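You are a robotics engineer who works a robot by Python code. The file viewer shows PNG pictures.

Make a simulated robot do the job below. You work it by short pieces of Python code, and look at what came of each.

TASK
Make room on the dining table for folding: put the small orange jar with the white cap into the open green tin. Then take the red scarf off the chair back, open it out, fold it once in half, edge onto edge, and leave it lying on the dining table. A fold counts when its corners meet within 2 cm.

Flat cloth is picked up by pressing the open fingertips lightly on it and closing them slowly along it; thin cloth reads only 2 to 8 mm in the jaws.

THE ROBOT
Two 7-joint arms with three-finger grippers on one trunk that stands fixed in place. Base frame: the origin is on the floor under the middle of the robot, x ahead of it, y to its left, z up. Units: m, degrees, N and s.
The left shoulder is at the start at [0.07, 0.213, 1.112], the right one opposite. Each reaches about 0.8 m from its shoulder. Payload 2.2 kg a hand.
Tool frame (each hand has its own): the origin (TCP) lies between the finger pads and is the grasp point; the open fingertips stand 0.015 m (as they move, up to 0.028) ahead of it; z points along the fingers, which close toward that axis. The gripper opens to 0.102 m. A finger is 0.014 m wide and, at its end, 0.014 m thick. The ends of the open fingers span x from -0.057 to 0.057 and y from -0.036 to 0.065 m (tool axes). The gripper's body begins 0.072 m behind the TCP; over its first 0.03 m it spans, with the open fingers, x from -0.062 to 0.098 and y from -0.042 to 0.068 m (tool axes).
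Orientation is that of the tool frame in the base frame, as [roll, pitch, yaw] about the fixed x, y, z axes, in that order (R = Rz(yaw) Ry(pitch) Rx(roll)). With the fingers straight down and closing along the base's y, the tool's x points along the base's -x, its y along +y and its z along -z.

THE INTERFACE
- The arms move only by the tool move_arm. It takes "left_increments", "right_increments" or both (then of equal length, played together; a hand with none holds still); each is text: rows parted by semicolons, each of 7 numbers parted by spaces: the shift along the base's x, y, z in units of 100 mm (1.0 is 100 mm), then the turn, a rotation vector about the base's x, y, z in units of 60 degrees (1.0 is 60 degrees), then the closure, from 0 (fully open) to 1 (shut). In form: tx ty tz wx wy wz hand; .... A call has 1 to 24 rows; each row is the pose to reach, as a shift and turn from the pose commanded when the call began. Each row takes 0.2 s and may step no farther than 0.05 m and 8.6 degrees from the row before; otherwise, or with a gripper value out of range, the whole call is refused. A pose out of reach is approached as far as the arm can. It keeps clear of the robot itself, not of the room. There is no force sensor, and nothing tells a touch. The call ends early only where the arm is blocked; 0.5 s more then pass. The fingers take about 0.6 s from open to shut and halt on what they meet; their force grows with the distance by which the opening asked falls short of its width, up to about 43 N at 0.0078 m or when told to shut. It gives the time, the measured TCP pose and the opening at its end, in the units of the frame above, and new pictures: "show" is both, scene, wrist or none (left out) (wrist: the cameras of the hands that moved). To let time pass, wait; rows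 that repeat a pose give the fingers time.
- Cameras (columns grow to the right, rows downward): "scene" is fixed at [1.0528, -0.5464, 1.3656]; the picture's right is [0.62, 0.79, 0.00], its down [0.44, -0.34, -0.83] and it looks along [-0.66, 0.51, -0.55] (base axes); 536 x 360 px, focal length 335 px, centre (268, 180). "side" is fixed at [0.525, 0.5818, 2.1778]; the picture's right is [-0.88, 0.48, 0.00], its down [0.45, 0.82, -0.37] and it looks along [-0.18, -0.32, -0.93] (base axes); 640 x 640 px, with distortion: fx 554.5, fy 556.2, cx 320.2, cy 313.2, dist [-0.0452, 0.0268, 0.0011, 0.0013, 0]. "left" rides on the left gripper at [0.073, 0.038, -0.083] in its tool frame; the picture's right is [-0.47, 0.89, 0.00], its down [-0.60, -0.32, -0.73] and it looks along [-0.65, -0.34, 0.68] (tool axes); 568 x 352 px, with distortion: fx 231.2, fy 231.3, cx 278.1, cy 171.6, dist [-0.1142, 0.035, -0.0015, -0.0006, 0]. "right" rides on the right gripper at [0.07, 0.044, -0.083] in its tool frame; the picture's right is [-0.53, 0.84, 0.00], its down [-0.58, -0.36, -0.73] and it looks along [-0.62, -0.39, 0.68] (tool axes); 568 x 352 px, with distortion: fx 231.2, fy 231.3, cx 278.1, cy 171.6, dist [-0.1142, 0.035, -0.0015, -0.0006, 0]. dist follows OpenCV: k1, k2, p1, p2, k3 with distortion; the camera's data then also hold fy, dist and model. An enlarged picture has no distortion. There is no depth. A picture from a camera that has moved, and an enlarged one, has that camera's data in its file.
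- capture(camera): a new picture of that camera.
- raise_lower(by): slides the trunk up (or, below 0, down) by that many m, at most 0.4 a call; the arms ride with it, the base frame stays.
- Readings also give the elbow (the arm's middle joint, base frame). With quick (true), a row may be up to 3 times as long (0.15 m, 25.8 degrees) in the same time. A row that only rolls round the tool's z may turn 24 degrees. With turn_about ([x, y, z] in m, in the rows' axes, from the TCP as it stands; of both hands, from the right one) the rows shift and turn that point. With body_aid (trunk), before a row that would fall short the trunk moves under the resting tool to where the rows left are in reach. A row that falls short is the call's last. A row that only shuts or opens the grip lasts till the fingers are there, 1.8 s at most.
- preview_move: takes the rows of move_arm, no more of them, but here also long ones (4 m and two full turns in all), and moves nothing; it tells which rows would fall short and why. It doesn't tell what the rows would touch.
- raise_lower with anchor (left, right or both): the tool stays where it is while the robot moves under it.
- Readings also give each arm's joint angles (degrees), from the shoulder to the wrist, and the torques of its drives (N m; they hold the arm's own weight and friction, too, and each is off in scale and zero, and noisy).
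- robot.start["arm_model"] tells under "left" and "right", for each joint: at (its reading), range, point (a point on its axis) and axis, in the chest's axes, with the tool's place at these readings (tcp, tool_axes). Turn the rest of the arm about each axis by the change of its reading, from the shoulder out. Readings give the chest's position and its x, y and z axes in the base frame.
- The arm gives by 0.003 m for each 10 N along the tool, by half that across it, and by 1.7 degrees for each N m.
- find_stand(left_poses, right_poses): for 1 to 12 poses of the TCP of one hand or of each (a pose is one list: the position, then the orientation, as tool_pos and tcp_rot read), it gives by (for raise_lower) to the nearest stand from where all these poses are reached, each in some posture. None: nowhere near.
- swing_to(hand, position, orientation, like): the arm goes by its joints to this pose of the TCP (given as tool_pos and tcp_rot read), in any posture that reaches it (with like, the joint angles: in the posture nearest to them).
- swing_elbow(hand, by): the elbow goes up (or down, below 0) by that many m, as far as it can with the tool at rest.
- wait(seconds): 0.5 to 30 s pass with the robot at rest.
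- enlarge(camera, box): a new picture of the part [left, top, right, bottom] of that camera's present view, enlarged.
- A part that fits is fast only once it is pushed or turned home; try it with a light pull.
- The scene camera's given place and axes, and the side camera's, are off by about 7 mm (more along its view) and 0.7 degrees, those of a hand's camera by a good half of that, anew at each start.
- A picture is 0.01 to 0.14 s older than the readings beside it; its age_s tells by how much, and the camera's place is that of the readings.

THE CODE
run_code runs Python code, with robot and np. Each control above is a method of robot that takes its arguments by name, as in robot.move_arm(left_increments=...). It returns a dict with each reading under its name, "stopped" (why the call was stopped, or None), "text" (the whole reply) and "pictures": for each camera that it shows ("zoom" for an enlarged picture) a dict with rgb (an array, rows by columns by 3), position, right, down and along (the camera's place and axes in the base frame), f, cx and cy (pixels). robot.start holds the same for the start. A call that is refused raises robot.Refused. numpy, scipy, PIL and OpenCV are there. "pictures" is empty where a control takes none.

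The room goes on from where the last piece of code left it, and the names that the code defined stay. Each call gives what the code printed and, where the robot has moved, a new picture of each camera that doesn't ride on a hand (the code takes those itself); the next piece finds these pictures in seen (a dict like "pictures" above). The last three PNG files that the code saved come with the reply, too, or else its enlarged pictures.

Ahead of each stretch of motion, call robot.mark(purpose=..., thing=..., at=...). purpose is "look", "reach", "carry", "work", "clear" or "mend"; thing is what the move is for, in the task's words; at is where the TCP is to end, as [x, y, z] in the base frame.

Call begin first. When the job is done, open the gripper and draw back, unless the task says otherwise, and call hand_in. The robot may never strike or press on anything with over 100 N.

Request:
begin()

```text
The code runs in /workdir/runs/start0.
time: 0.0
left_tool_pos: [0.482, 0.3091, 1.1234]
left_tcp_rot: [-180.0, 0.0, -179.8]
left_gripper_width: 0.1
left_joint angles: [117.3, 50.1, -87.9, 80.9, -75.3, 115.2, -145.5]
left_joint torques: [13.41, -3.4, 6.23, -2.22, -0.04, 0.13, 0.09]
left_elbow: [0.2597, 0.4279, 1.2112]
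right_tool_pos: [0.4764, -0.1334, 1.0776]
right_tcp_rot: [179.9, 0.0, 180.0]
right_gripper_width: 0.0997
right_joint angles: [100.0, 30.6, -69.9, 89.9, -80.6, 114.9, -117.0]
right_joint torques: [13.36, -1.66, 6.01, -1.02, -0.42, -0.38, -0.26]
right_elbow: [0.3366, -0.3433, 1.1669]
trunk travel left (down, up): [-0.65, 0.29]
chest position: [0.0004, 0.0007, 1.1116]
chest axes: [[1.0, 0.0, 0.0], [0.0, 1.0, 0.0], [0.0, 0.0, 1.0]]
at 0 s; pictures: scene, side
```

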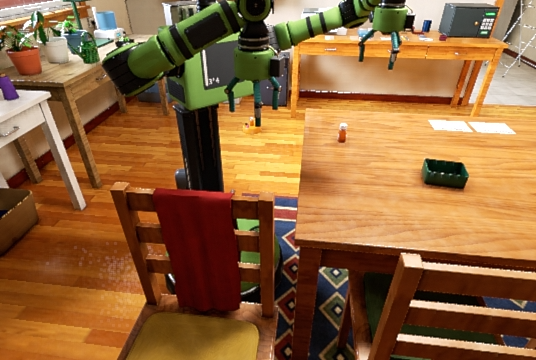

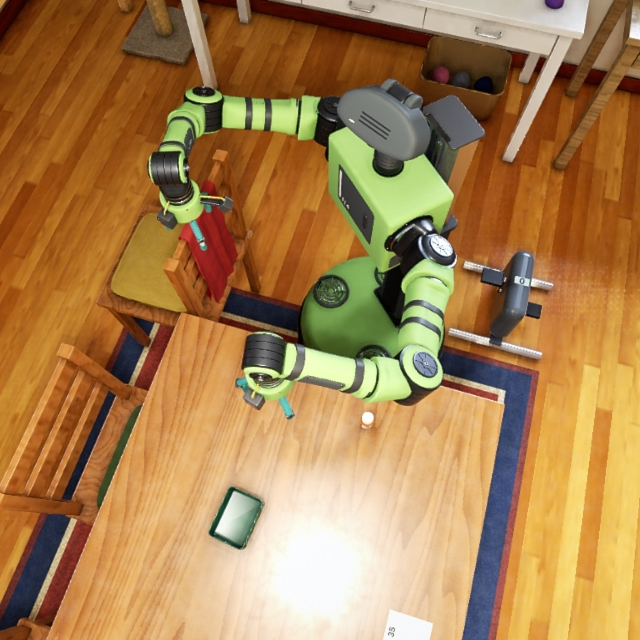

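```python
import numpy as np, cv2, json
from PIL import Image
print(robot.start.keys())
print({k:v for k,v in robot.start.items() if k not in ('pictures',)})
for c,p in robot.start['pictures'].items():
    print(c,{k:(v if k!='rgb' else v.shape) for k,v in p.items()})
def save(p,name,scale=1):
    im=Image.fromarray(p['rgb'] if isinstance(p,dict) else p)
    if scale!=1: im=im.resize((int(im.width*scale),int(im.height*scale)),Image.LANCZOS)
    im.save(name)
z1=robot.enlarge(camera='scene',box=[100,160,320,340])
z2=robot.enlarge(camera='side',box=[130,130,290,330])
z3=robot.enlarge(camera='side',box=[190,380,410,570])
for i,z in enumerate((z1,z2,z3)):
    p=z['pictures']['zoom']; print({k:(v if k!='rgb' else v.shape) for k,v in p.items()}); save(p,f'z{i}.png')
```

```text
dict_keys(['stopped', 'text', 'time', 'left_tool_pos', 'left_tcp_rot', 'left_gripper_width', 'left_joint angles', 'left_joint torques', 'left_elbow', 'right_tool_pos', 'right_tcp_rot', 'right_gripper_width', 'right_joint angles', 'right_joint torques', 'right_elbow', 'trunk travel left (down, up)', 'chest position', 'chest axes', 'pictures', 'arm_model'])
{'stopped': None, 'text': 'time: 0.0\nleft_tool_pos: [0.482, 0.3091, 1.1234]\nleft_tcp_rot: [-180.0, 0.0, -179.8]\nleft_gripper_width: 0.1\nleft_joint angles: [117.3, 50.1, -87.9, 80.9, -75.3, 115.2, -145.5]\nleft_joint torques: [13.41, -3.4, 6.23, -2.22, -0.04, 0.13, 0.09]\nleft_elbow: [0.2597, 0.4279, 1.2112]\nright_tool_pos: [0.4764, -0.1334, 1.0776]\nright_tcp_rot: [179.9, 0.0, 180.0]\nright_gripper_width: 0.0997\nright_joint angles: [100.0, 30.6, -69.9, 89.9, -80.6, 114.9, -117.0]\nright_joint torques: [13.36, -1.66, 6.01, -1.02, -0.42, -0.38, -0.26]\nright_elbow: [0.3366, -0.3433, 1.1669]\ntrunk travel left (down, up): [-0.65, 0.29]\nchest position: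 [0.0004, 0.0007, 1.1116]\nchest axes: [[1.0, 0.0, 0.0], [0.0, 1.0, 0.0], [0.0, 0.0, 1.0]]', 'time': 0.0, 'left_tool_pos': [0.482, 0.3091, 1.1234], 'left_tcp_rot': [-180.0, 0.0, -179.8], 'left_gripper_width': 0.1, 'left_joint angles': [117.3, 50.1, -87.9, 80.9, -75.3, 115.2, -145.5], 'left_joint torques': [13.41, -3.4, 6.23, -2.22, -0.04, 0.13, 0.09], 'left_elbow': [0.2597, 0.4279, 1.2112], 'right_tool_pos': [0.4764, -0.1334, 1.0776], 'right_tcp_rot': [179.9, 0.0, 180.0], 'right_gripper_width': 0.0997, 'right_joint angles': [100.0, 30.6, -69.9, 89.9, -80.6, 114.9, -117.0], 'right_joint torques': [13.36, -1.66, 6.01, -1.02, -0.42, -0.38, -0.26], 'right_elbow': [0.3366, -0.3433, 1.1669], 'trunk travel left (down, up)': [-0.65, 0.29], 'chest position': [0.0004, 0.0007, 1.1116], 'chest axes': [[1.0, 0.0, 0.0], [0.0, 1.0, 0.0], [0.0, 0.0, 1.0]], 'arm_model': {'left': {'at': [117.28, 50.11, -87.94, 80.88, -75.3, 115.16, -145.54], 'range': [[-66.0, 170.0], [-23.0, 147.0], [-147.0, 147.0], [2.0, 144.0], [-164.0, 164.0], [-115.0, 115.0], [-172.0, 172.0]], 'point': [[0.07, 0.1462, 0.0], [0.07, 0.2133, 0.0], [0.1216, 0.2827, 0.0266], [0.261, 0.4263, 0.0997], [0.3407, 0.4054, 0.1441], [0.4821, 0.3087, 0.2246], [0.4821, 0.3086, 0.1696]], 'axis': [[0.0, -1.0, 0.0], [-0.4583, 0.0, 0.8888], [-0.57, -0.7673, -0.2939], [0.4825, -0.023, -0.8756], [-0.747, 0.5112, -0.4251], [0.5648, 0.8252, -0.0002], [0.0002, 0.0002, 1.0]], 'slides': [False, False, False, False, False, False, False], 'tcp': [0.4821, 0.3086, 0.0111], 'tool_axes': [[-1.0, -0.0012, 0.0002], [-0.0012, 1.0, -0.0002], [-0.0002, -0.0002, -1.0]]}, 'right': {'at': [99.96, 30.63, -69.9, 89.94, -80.57, 114.92, -117.04], 'range': [[-66.0, 170.0], [-23.0, 147.0], [-147.0, 147.0], [2.0, 144.0], [-164.0, 164.0], [-115.0, 115.0], [-172.0,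 172.0]], 'point': [[0.07, -0.1462, 0.0], [0.07, -0.2133, 0.0], [0.1467, -0.2594, 0.0135], [0.3374, -0.3437, 0.057], [0.3986, -0.2865, 0.0988], [0.4767, -0.1336, 0.1786], [0.4767, -0.1336, 0.1236]], 'axis': [[0.0, -1.0, 0.0], [0.173, 0.0, -0.9849], [0.8475, -0.5095, 0.1488], [-0.3349, -0.2957, 0.8947], [0.4127, 0.8075, 0.4214], [-0.8905, 0.455, 0.0002], [-0.0002, 0.0002, -1.0]], 'slides': [False, False, False, False, False, False, False], 'tcp': [0.4766, -0.1336, -0.0349], 'tool_axes': [[-1.0, 0.0005, 0.0002], [0.0005, 1.0, 0.0002], [-0.0002, 0.0002, -1.0]]}}}
scene {'position': array([ 1.0528, -0.5464,  1.3656]), 'right': array([0.6151, 0.7884, 0.    ]), 'down': array([ 0.4372, -0.3411, -0.8322]), 'along': array([-0.6561,  0.5119, -0.5545]), 'f': 334.8, 'cx': 268.0, 'cy': 180.0, 'age_s': 0.031, 'rgb': (360, 536, 3)}
right {'position': array([ 0.4076, -0.0906,  1.1604]), 'right': array([5.340e-01, 8.455e-01, 5.000e-04]), 'down': array([ 0.5761, -0.3642,  0.7317]), 'along': array([ 0.6189, -0.3904, -0.6816]), 'f': 231.2, 'cx': 278.1, 'cy': 171.6, 'fy': 231.3, 'dist': array([-0.1142,  0.035 , -0.0015, -0.0006,  0.    ]), 'model': 'radial', 'age_s': 0.04, 'rgb': (352, 568, 3)}
left {'position': array([0.41  , 0.3468, 1.2075]), 'right': array([ 4.647e-01,  8.855e-01, -5.000e-04]), 'down': array([ 0.6046, -0.3168,  0.7308]), 'along': array([ 0.6469, -0.3399, -0.6825]), 'f': 231.2, 'cx': 278.1, 'cy': 171.6, 'fy': 231.3, 'dist': array([-0.1142,  0.035 , -0.0015, -0.0006,  0.    ]), 'model': 'radial', 'age_s': 0.027, 'rgb': (352, 568, 3)}
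side {'position': array([0.525 , 0.5818, 2.1778]), 'right': array([-0.8772,  0.4802,  0.    ]), 'down': array([ 0.4465,  0.8157, -0.3678]), 'along': array([-0.1766, -0.3226, -0.9299]), 'f': 554.5, 'cx': 320.2, 'cy': 313.2, 'fy': 556.2, 'dist': array([-0.0452,  0.0268,  0.0011,  0.0013,  0.    ]), 'model': 'radial', 'age_s': 0.039, 'rgb': (640, 640, 3)}
{'position': array([ 1.0528, -0.5464,  1.3656]), 'right': array([0.6151, 0.7884, 0.    ]), 'down': array([ 0.4372, -0.3411, -0.8322]), 'along': array([-0.6561,  0.5119, -0.5545]), 'f': 669.6, 'cx': 384.0, 'cy': 40.0, 'age_s': 0.031, 'rgb': (360, 536, 3)}
{'position': array([0.525 , 0.5818, 2.1778]), 'right': array([-0.8772,  0.4802,  0.    ]), 'down': array([ 0.4465,  0.8157, -0.3678]), 'along': array([-0.1766, -0.3226, -0.9299]), 'f': 1760.9, 'cx': 673.4, 'cy': 586.7, 'age_s': 0.039, 'rgb': (640, 640, 3)}
{'position': array([0.525 , 0.5818, 2.1778]), 'right': array([-0.8772,  0.4802,  0.    ]), 'down': array([ 0.4465,  0.8157, -0.3678]), 'along': array([-0.1766, -0.3226, -0.9299]), 'f': 1598.2, 'cx': 379.7, 'cy': -148.5, 'age_s': 0.039, 'rgb': (640, 640, 3)}
at 0 s; pictures: z0.png, z1.png, z2.png
```

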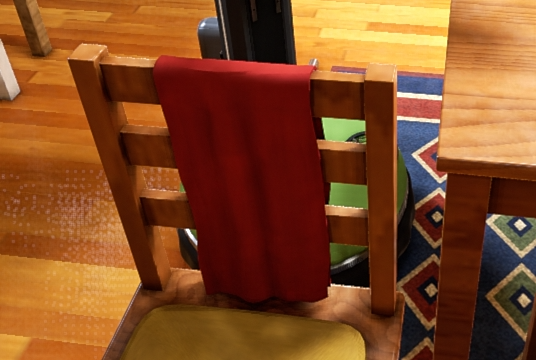

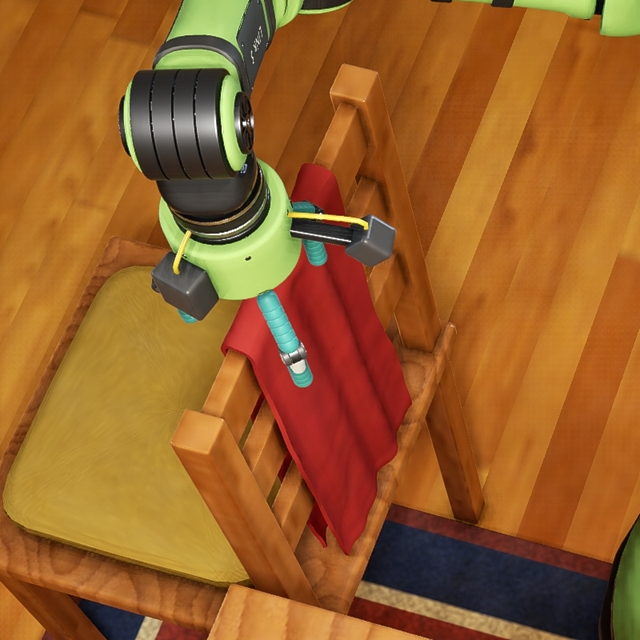

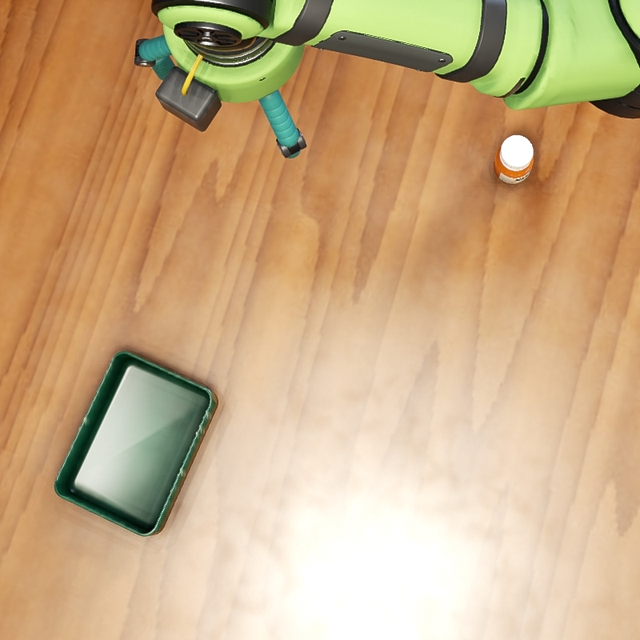

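```python
S=robot.start['pictures']
save(S['left'],'a.png',2); save(S['right'],'b.png',2); save(S['scene'],'c.png',2)
```

```text
at 0 s; pictures: a.png, b.png, c.png
```

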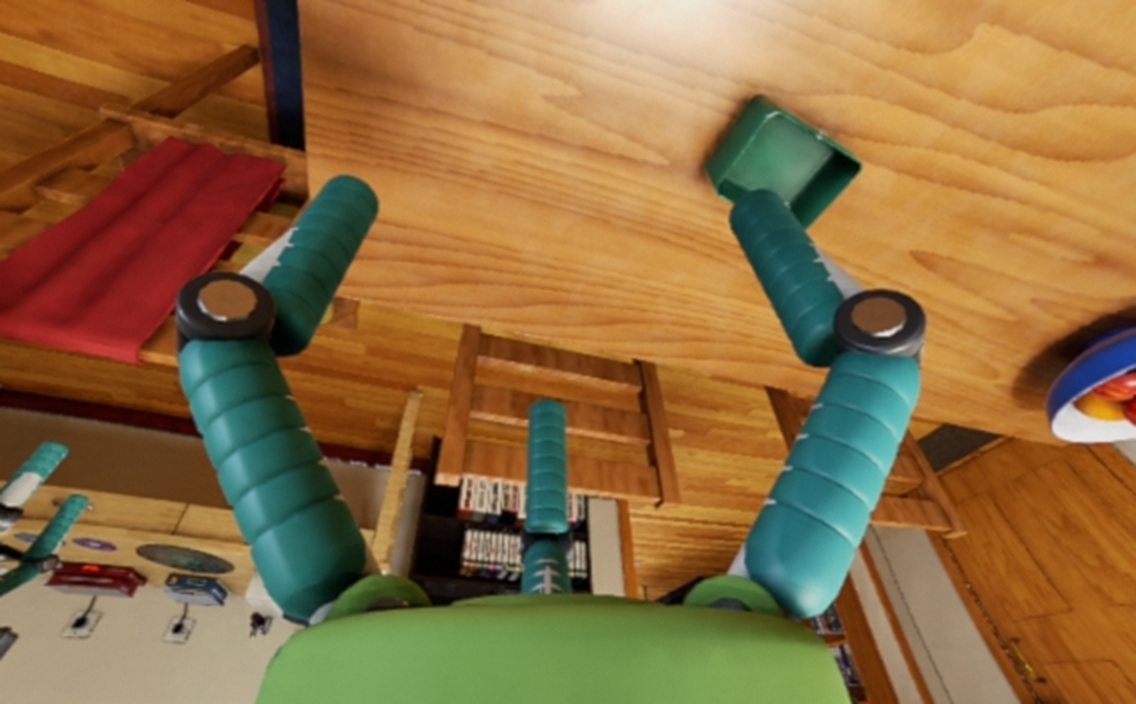

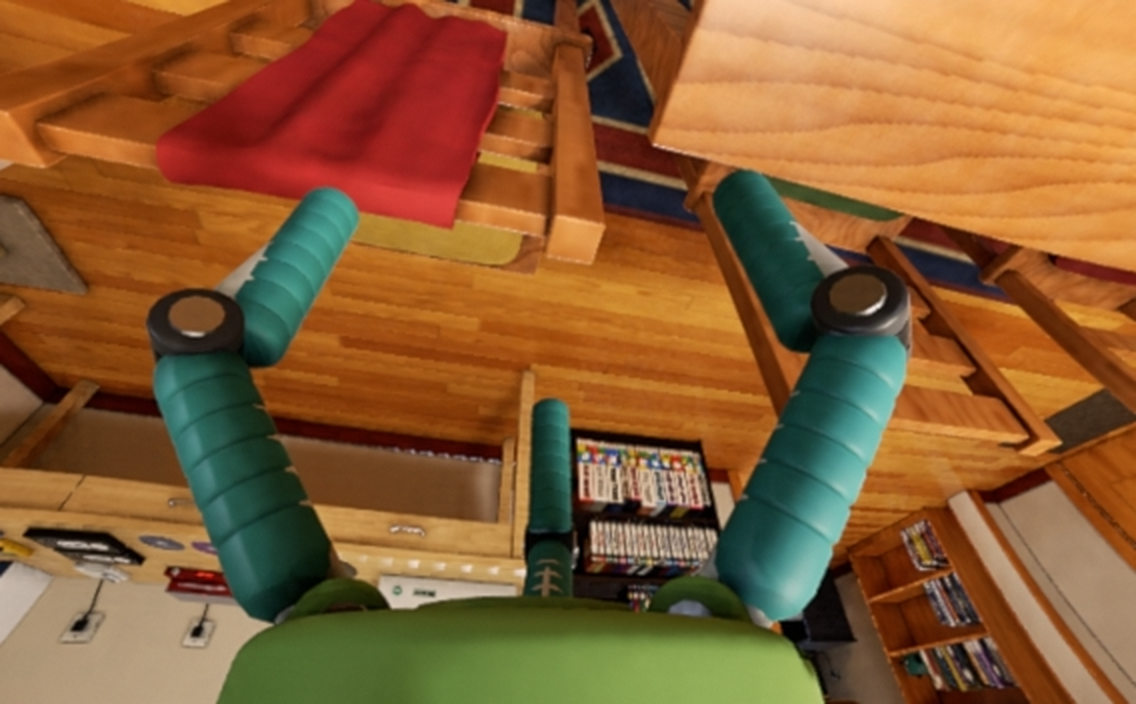

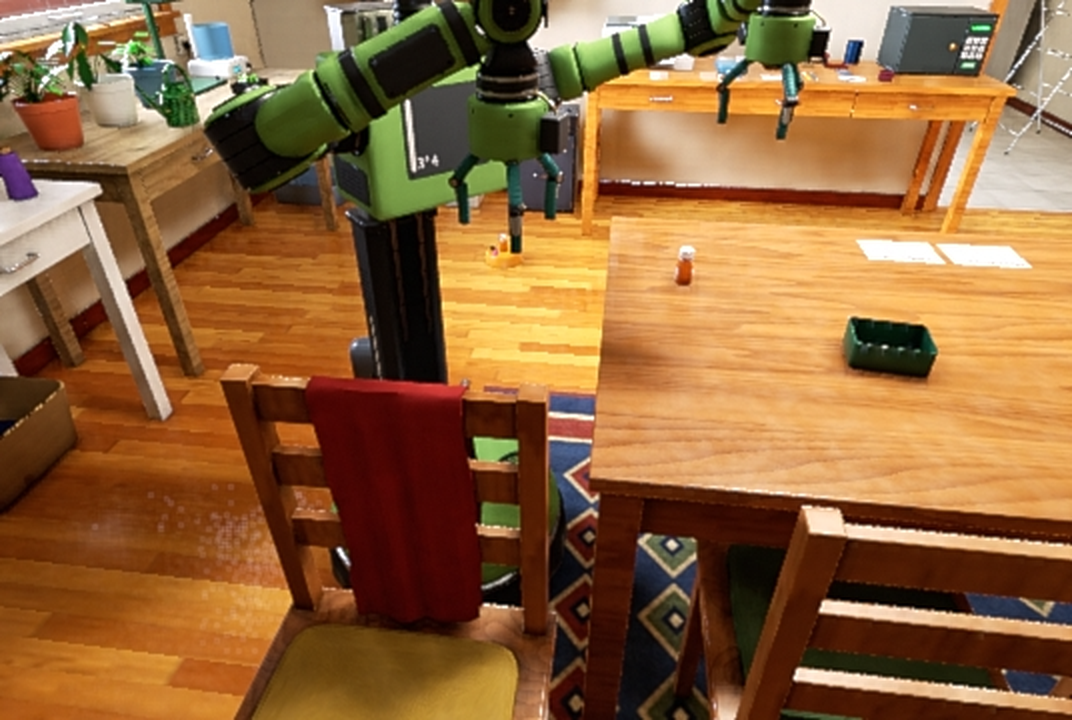

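```python
def ray(p,u,v):
    f=p['f']; fy=p.get('fy',f)
    if 'dist' in p and p['dist'] is not None:
        K=np.array([[f,0,p['cx']],[0,fy,p['cy']],[0,0,1.]])
        x,y=cv2.undistortPointsIter(np.array([[[u,v]]],float),K,np.array(p['dist'],float),None,None,(3,100,1e-9))[0,0]
    else: x,y=(u-p['cx'])/f,(v-p['cy'])/fy
    d=np.array(p['along'])+x*np.array(p['right'])+y*np.array(p['down'])
    return np.array(p['position'],float),d/np.linalg.norm(d)
def proj(p,X):
    X=np.atleast_2d(np.array(X,float))-np.array(p['position'])
    c=np.stack([X@p['right'],X@p['down'],X@p['along']],1)
    f=p['f']; fy=p.get('fy',f)
    K=np.array([[f,0,p['cx']],[0,fy,p['cy']],[0,0,1.]])
    d=np.array(p['dist'],float) if 'dist' in p else np.zeros(5)
    return cv2.projectPoints(c,np.zeros(3),np.zeros(3),K,d)[0][:,0]
def tri(*obs):
    A=np.zeros((3,3));b=np.zeros(3);rs=[]
    for p,u,v in obs:
        o,d=ray(p,u,v);M=np.eye(3)-np.outer(d,d);A+=M;b+=M@o;rs.append((o,M))
    X=np.linalg.solve(A,b)
    return X.round(4),[round(float(np.linalg.norm(M@(X-o))),4) for o,M in rs]
def onz(p,u,v,z):
    o,d=ray(p,u,v);return (o+d*(z-o[2])/d[2]).round(4)
def zoom(cam,box,name=None,scale=1):
    p=robot.enlarge(camera=cam,box=box)['pictures']['zoom']
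    if name: save(p,name,scale)
    return p
zj_sc=zoom('scene',[298,102,388,162],'a.png',2)
zj_si=zoom('side',[315,365,422,472],'b.png')
zt_sc=zoom('scene',[400,142,490,202],'c.png',2)
```

```text
at 0 s; pictures: a.png, b.png, c.png
```

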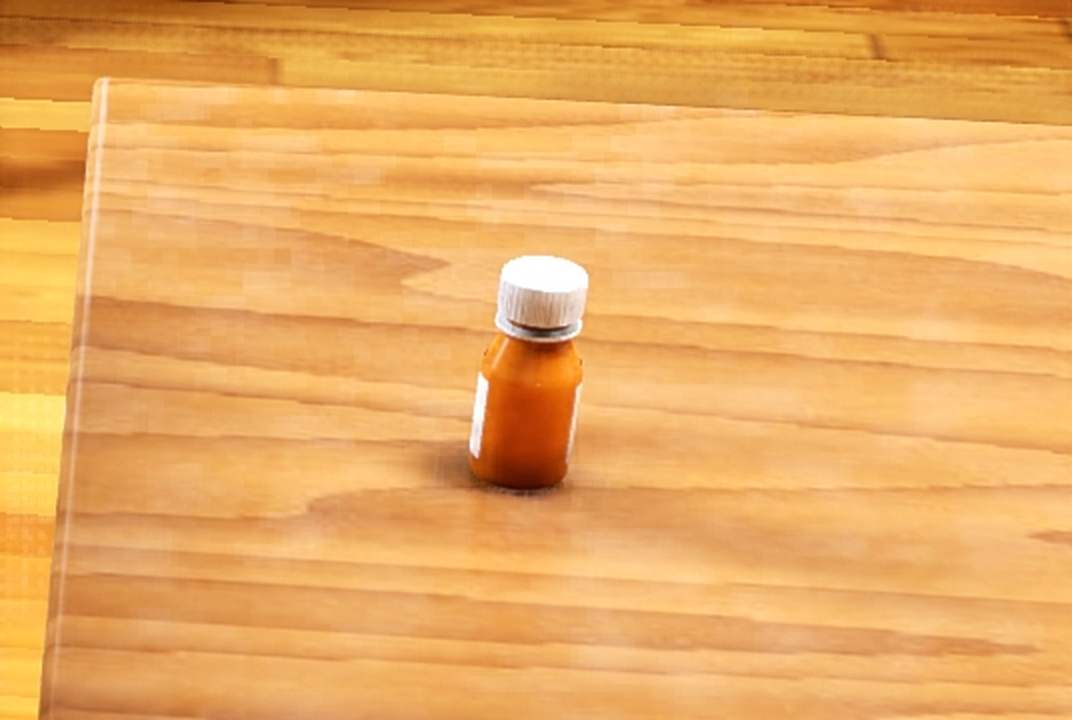

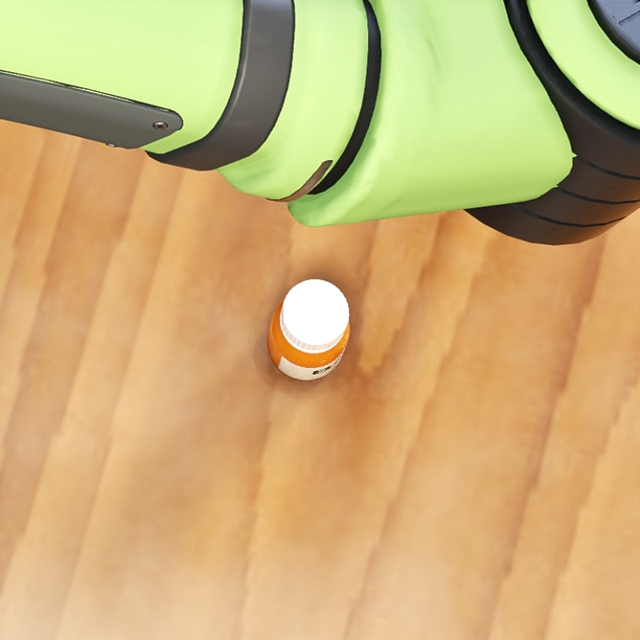

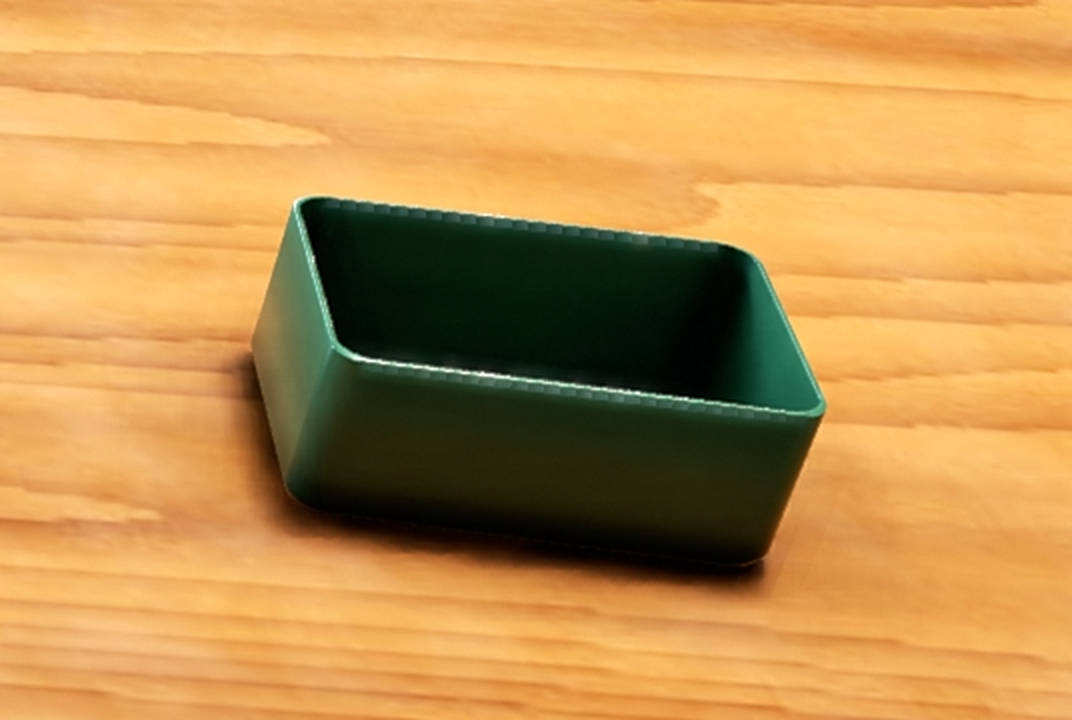

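```python
zt_si=zoom('side',[183,465,290,572],'a.png')
zc_si=zoom('side',[150,220,270,340],'b.png')
zc_sc=zoom('scene',[215,175,335,265],'c.png',2)
```

```text
at 0 s; pictures: a.png, b.png, c.png
```

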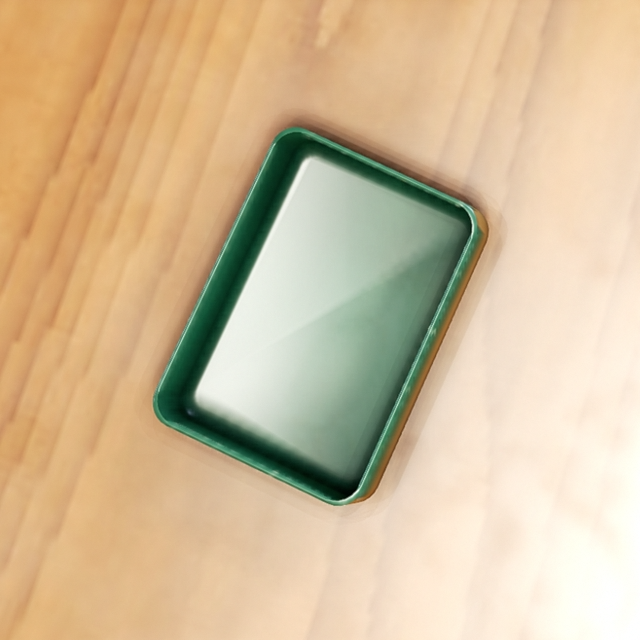

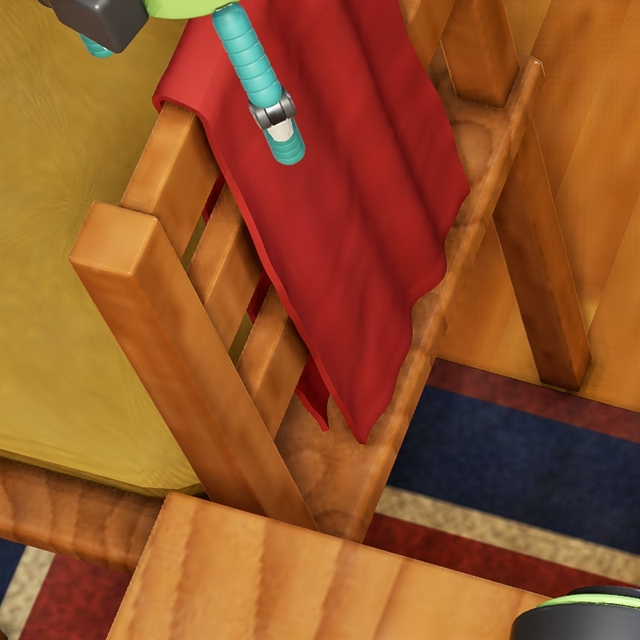

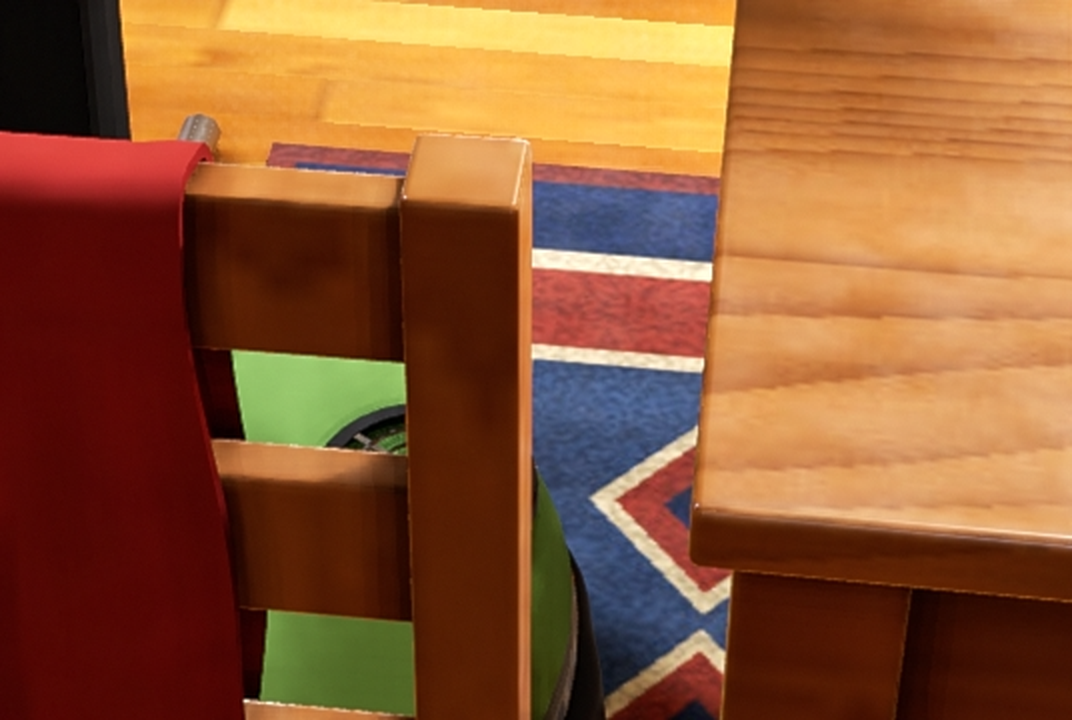

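```python
Z0,Z1,Z2=[z['pictures']['zoom'] for z in (z1,z2,z3)]
print('jar cap top',tri((zj_sc,544/2,273/2),(zj_si,316,309)))
print('table corner near chair',tri((zc_sc,697/2,507/2),(zc_si,169,492),(S['right'],653/2,143/2)))
print('table corner near chair',tri((zc_sc,697/2,507/2),(zc_si,169,492)))
print('table corner 2',tri((zj_sc,103/2,79/2),(S['side'],503,404)))
# tin corners (rim, at the rounded corner)
print('tin',tri((zt_sc,340/2,352/2),(zt_si,286,132)))
print('tin',tri((zt_sc,302/2,200/2),(zt_si,475,210)))
print('tin',tri((zt_sc,748/2,250/2),(zt_si,348,501)))
print('tin',tri((zt_sc,822/2,412/2),(zt_si,157,415)))
print('post near table',tri((zc_sc,466/2,171/2),(zc_si,114,240)))
print('post far',tri((Z0,89,52),(Z1,354,81)))
print('scarf top edge near table',tri((zc_sc,197/2,152/2),(zc_si,177,103)))
print('scarf top edge far',tri((Z0,159,58),(Z1,316,165)))
print('scarf front bottom near table',tri((Z0,328,297),(zc_si,327,431)))
print('scarf back bottom near table',tri((S['right'],506/2,32/2),(zc_si,362,443),(S['left'],286/2,164/2)))
print('scarf back bottom far',tri((zc_si,470,191),(S['left'],170/2,138/2)))
```

```text
jar cap top (array([0.2981, 0.4082, 0.8322]), [0.0008, 0.0008])
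table corner near chair (array([ 0.5943, -0.1024,  0.7603]), [0.0023, 0.0066, 0.0077])
table corner near chair (array([ 0.5913, -0.0974,  0.757 ]), [0.0004, 0.0004])
table corner 2 (array([-0.038 ,  0.5392,  0.7608]), [0.0006, 0.0006])
tin (array([0.6642, 0.3924, 0.809 ]), [0.0004, 0.0004])
tin (array([0.6129, 0.4563, 0.8094]), [0.0018, 0.0018])
tin (array([0.7029, 0.5278, 0.809 ]), [0.0012, 0.0012])
tin (array([0.7544, 0.464 , 0.8081]), [0.0005, 0.0005])
post near table (array([ 0.5551, -0.1631,  0.9011]), [0.0002, 0.0002])
post far (array([ 0.2992, -0.4168,  0.8991]), [0.0004, 0.0004])
scarf top edge near table (array([ 0.4979, -0.2189,  0.8999]), [0.0004, 0.0004])
scarf top edge far (array([ 0.3645, -0.3537,  0.8986]), [0.0004, 0.0004])
scarf front bottom near table (array([ 0.5004, -0.2243,  0.4716]), [0.0003, 0.0003])
scarf back bottom near table (array([ 0.4917, -0.2157,  0.4733]), [0.0072, 0.0119, 0.0054])
scarf back bottom far (array([ 0.3611, -0.299 ,  0.5358]), [0.0071, 0.0071])
at 0 s; pictures: none, as the robot has not moved
```

```python
import time
from scipy.spatial.transform import Rotation as Rot
from PIL import ImageDraw
def RPY(r): return Rot.from_euler('xyz',r,degrees=True).as_matrix()
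def tips(pos,R,r=0.058,dz=0.008):
    return np.array([np.array(pos)+R@np.array([r*np.cos(a),r*np.sin(a),dz]) for a in np.radians([90,210,330])])
def overlay(p,pts,name,scale=1,col='yellow',lines=None):
    im=Image.fromarray(p['rgb']).resize((int(p['rgb'].shape[1]*scale),int(p['rgb'].shape[0]*scale)),Image.LANCZOS)
    d=ImageDraw.Draw(im)
    if pts is not None and len(pts):
        for i,(u,v) in enumerate((proj(p,pts)+0.5)*scale-0.5):
            d.ellipse([u-2,v-2,u+2,v+2],outline=col); d.text((u+4,v-4),str(i),fill=col)
    for L in lines or []:
        d.line([tuple(q) for q in (proj(p,L)+0.5)*scale-0.5],fill='cyan')
    im.save(name)
st=robot.start
TL=tips(st['left_tool_pos'],RPY(st['left_tcp_rot'])); TR=tips(st['right_tool_pos'],RPY(st['right_tcp_rot']))
g1=zoom('scene',[210,60,300,135]); g2=zoom('scene',[335,10,425,75]); g3=zoom('side',[215,340,315,440])
overlay(g1,TR,'a.png',2); overlay(g2,TL,'b.png',2); overlay(g3,TL,'c.png',1.5,'red')
```

```text
at 0 s; pictures: a.png, b.png, c.png
```

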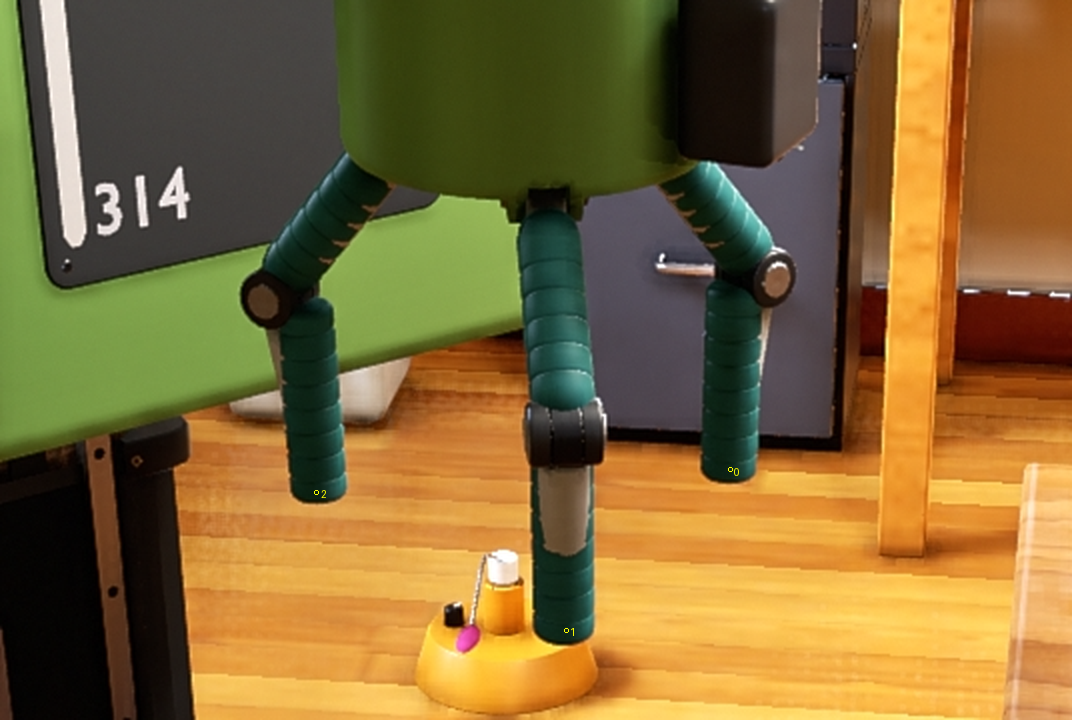

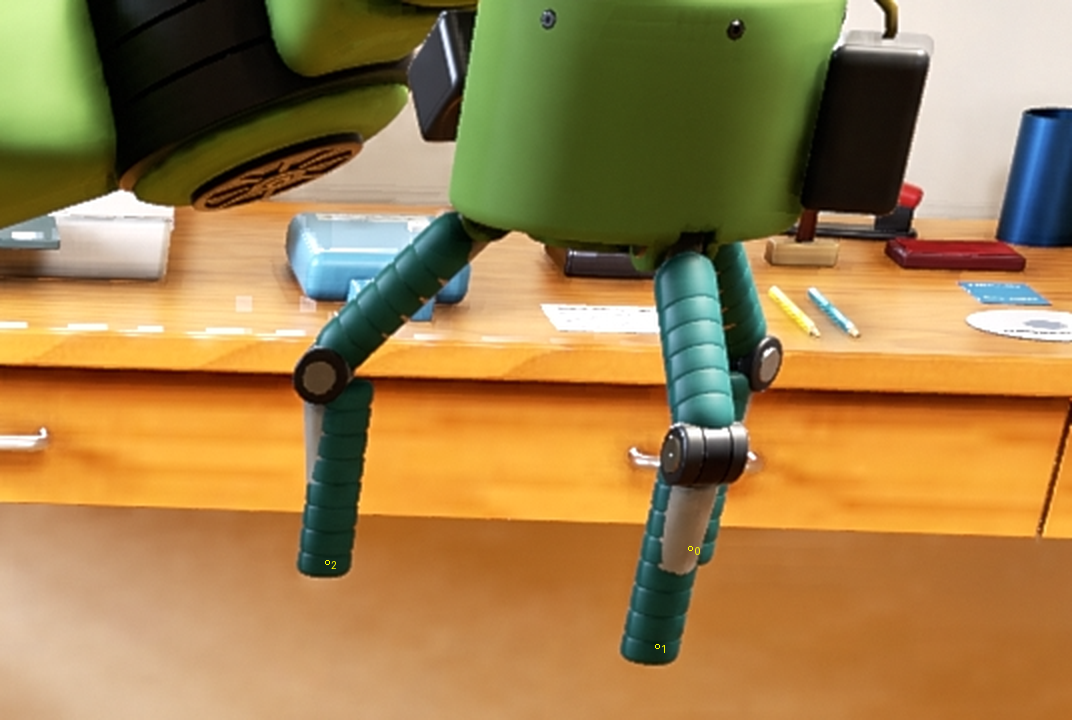

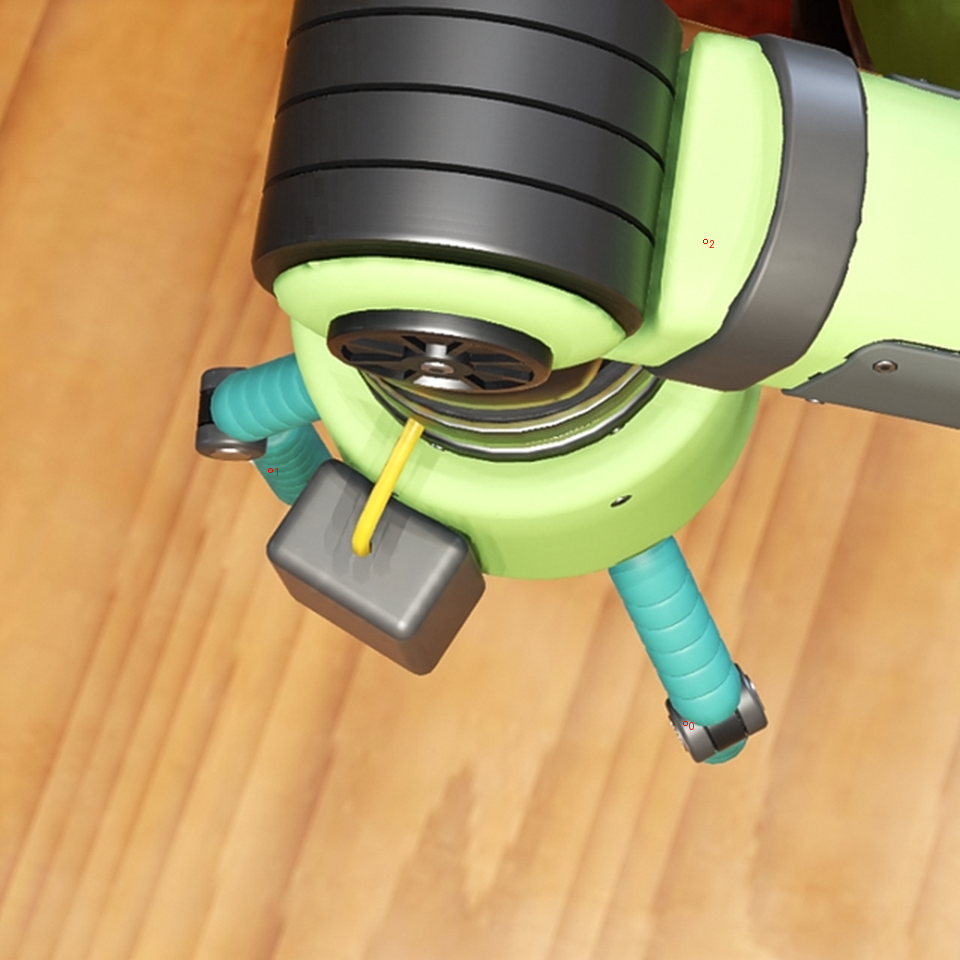

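```python
g4=zoom('side',[155,170,245,260]); overlay(g4,TR,'a.png',1.5,'yellow')
TRe=tips(st['right_tool_pos'],RPY(st['right_tcp_rot']),dz=0.015); TLe=tips(st['left_tool_pos'],RPY(st['left_tcp_rot']),dz=0.015)
print(proj(g4,TRe)*1.5, proj(g3,TLe)*1.5, proj(g1,TRe)*2, proj(g2,TLe)*2)
overlay(S['left'],TLe,'b.png',2); overlay(S['right'],TRe,'c.png',2)
```

```text
[[486.62095301 832.06088025]
 [113.50442742 620.86165273]
 [533.19148386 430.95795246]] [[686.90899402 730.13549838]
 [274.60439101 478.43985827]
 [706.89819856 250.85607438]] [[729.44565745 496.31379639]
 [566.24922024 659.19454389]
 [318.25782317 519.08814876]] [[684.81568168 575.61464963]
 [650.90125841 675.1589772 ]
 [322.7570917  589.80814565]]
at 0 s; pictures: a.png, b.png, c.png
```

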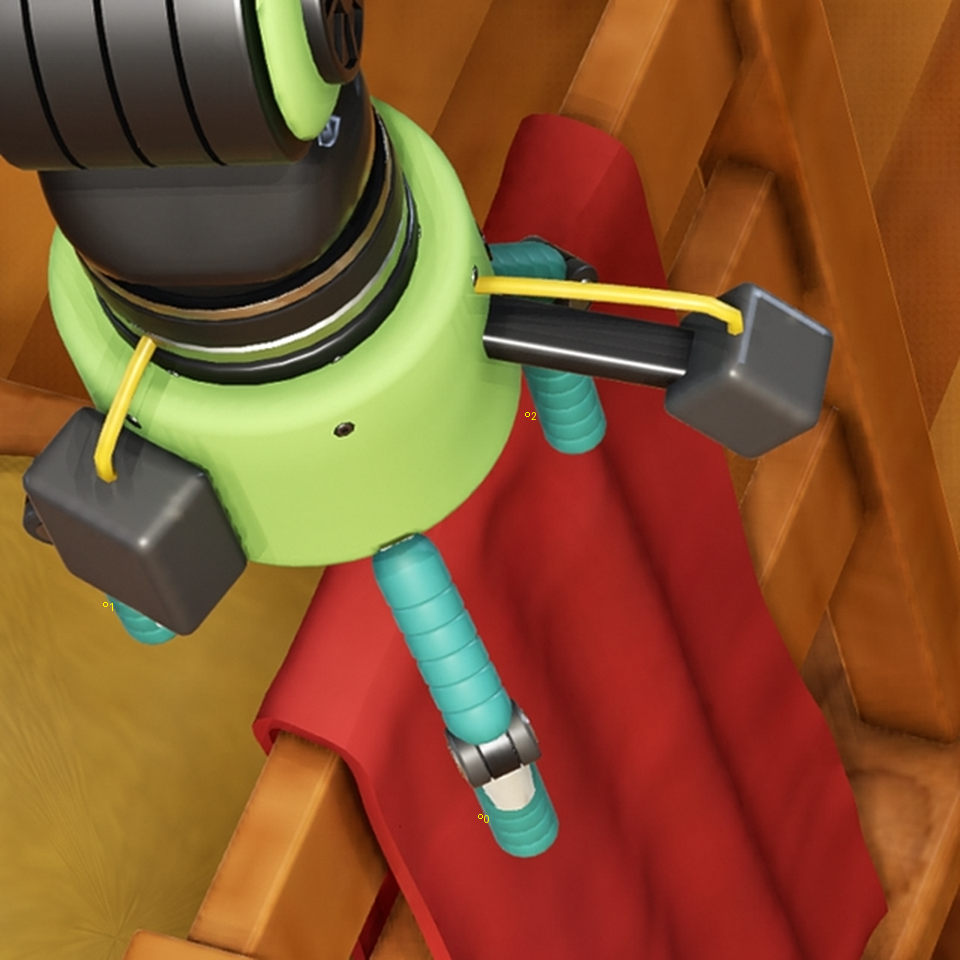

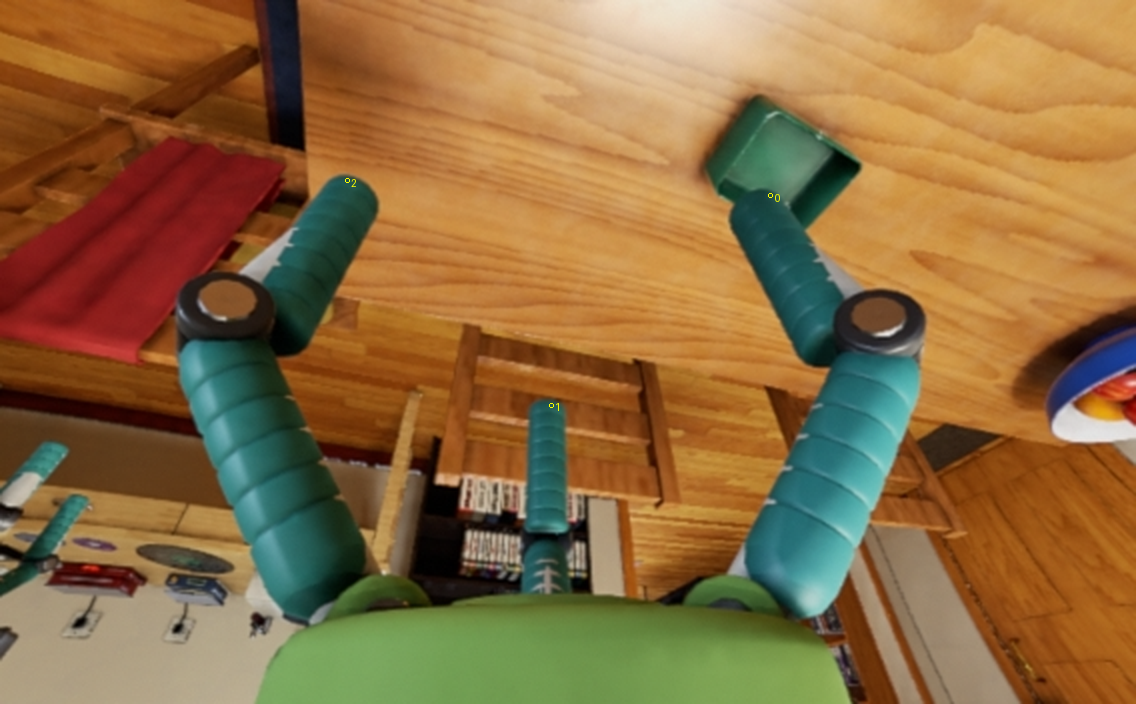

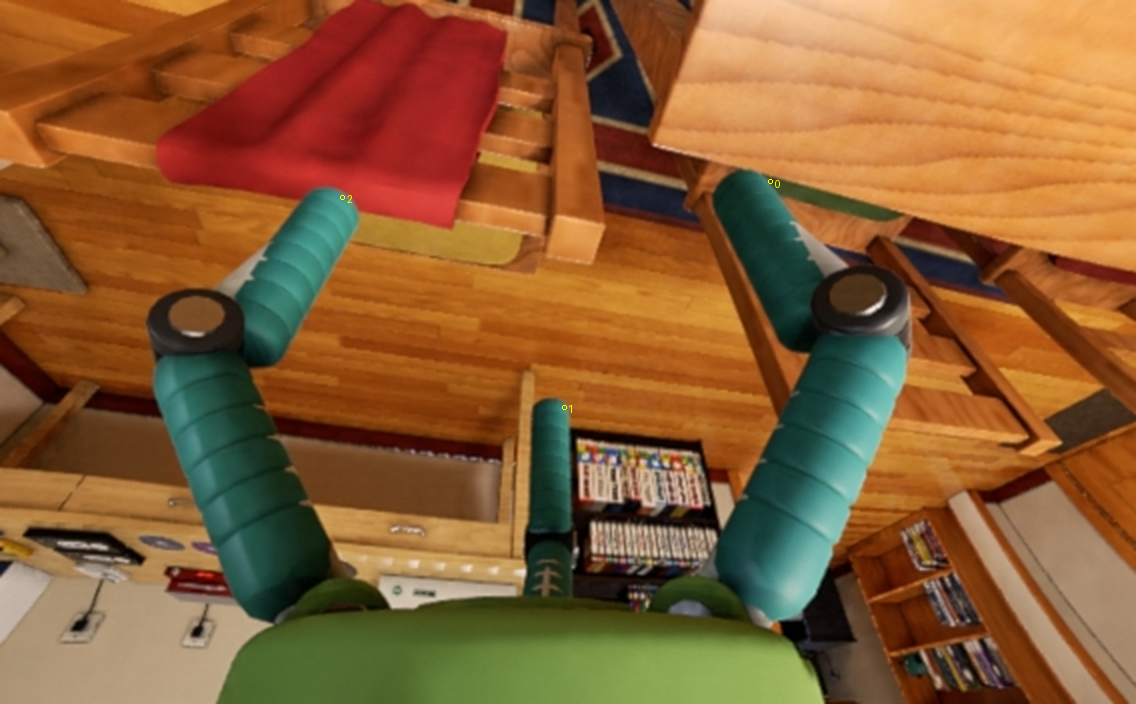

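```python
h1=zoom('left',[330,30,460,130],'a.png',2); h2=zoom('right',[210,50,360,145],'b.png',2); h3=zoom('right',[0,0,290,150],'c.png',2)
```

```text
at 0 s; pictures: a.png, b.png, c.png
```

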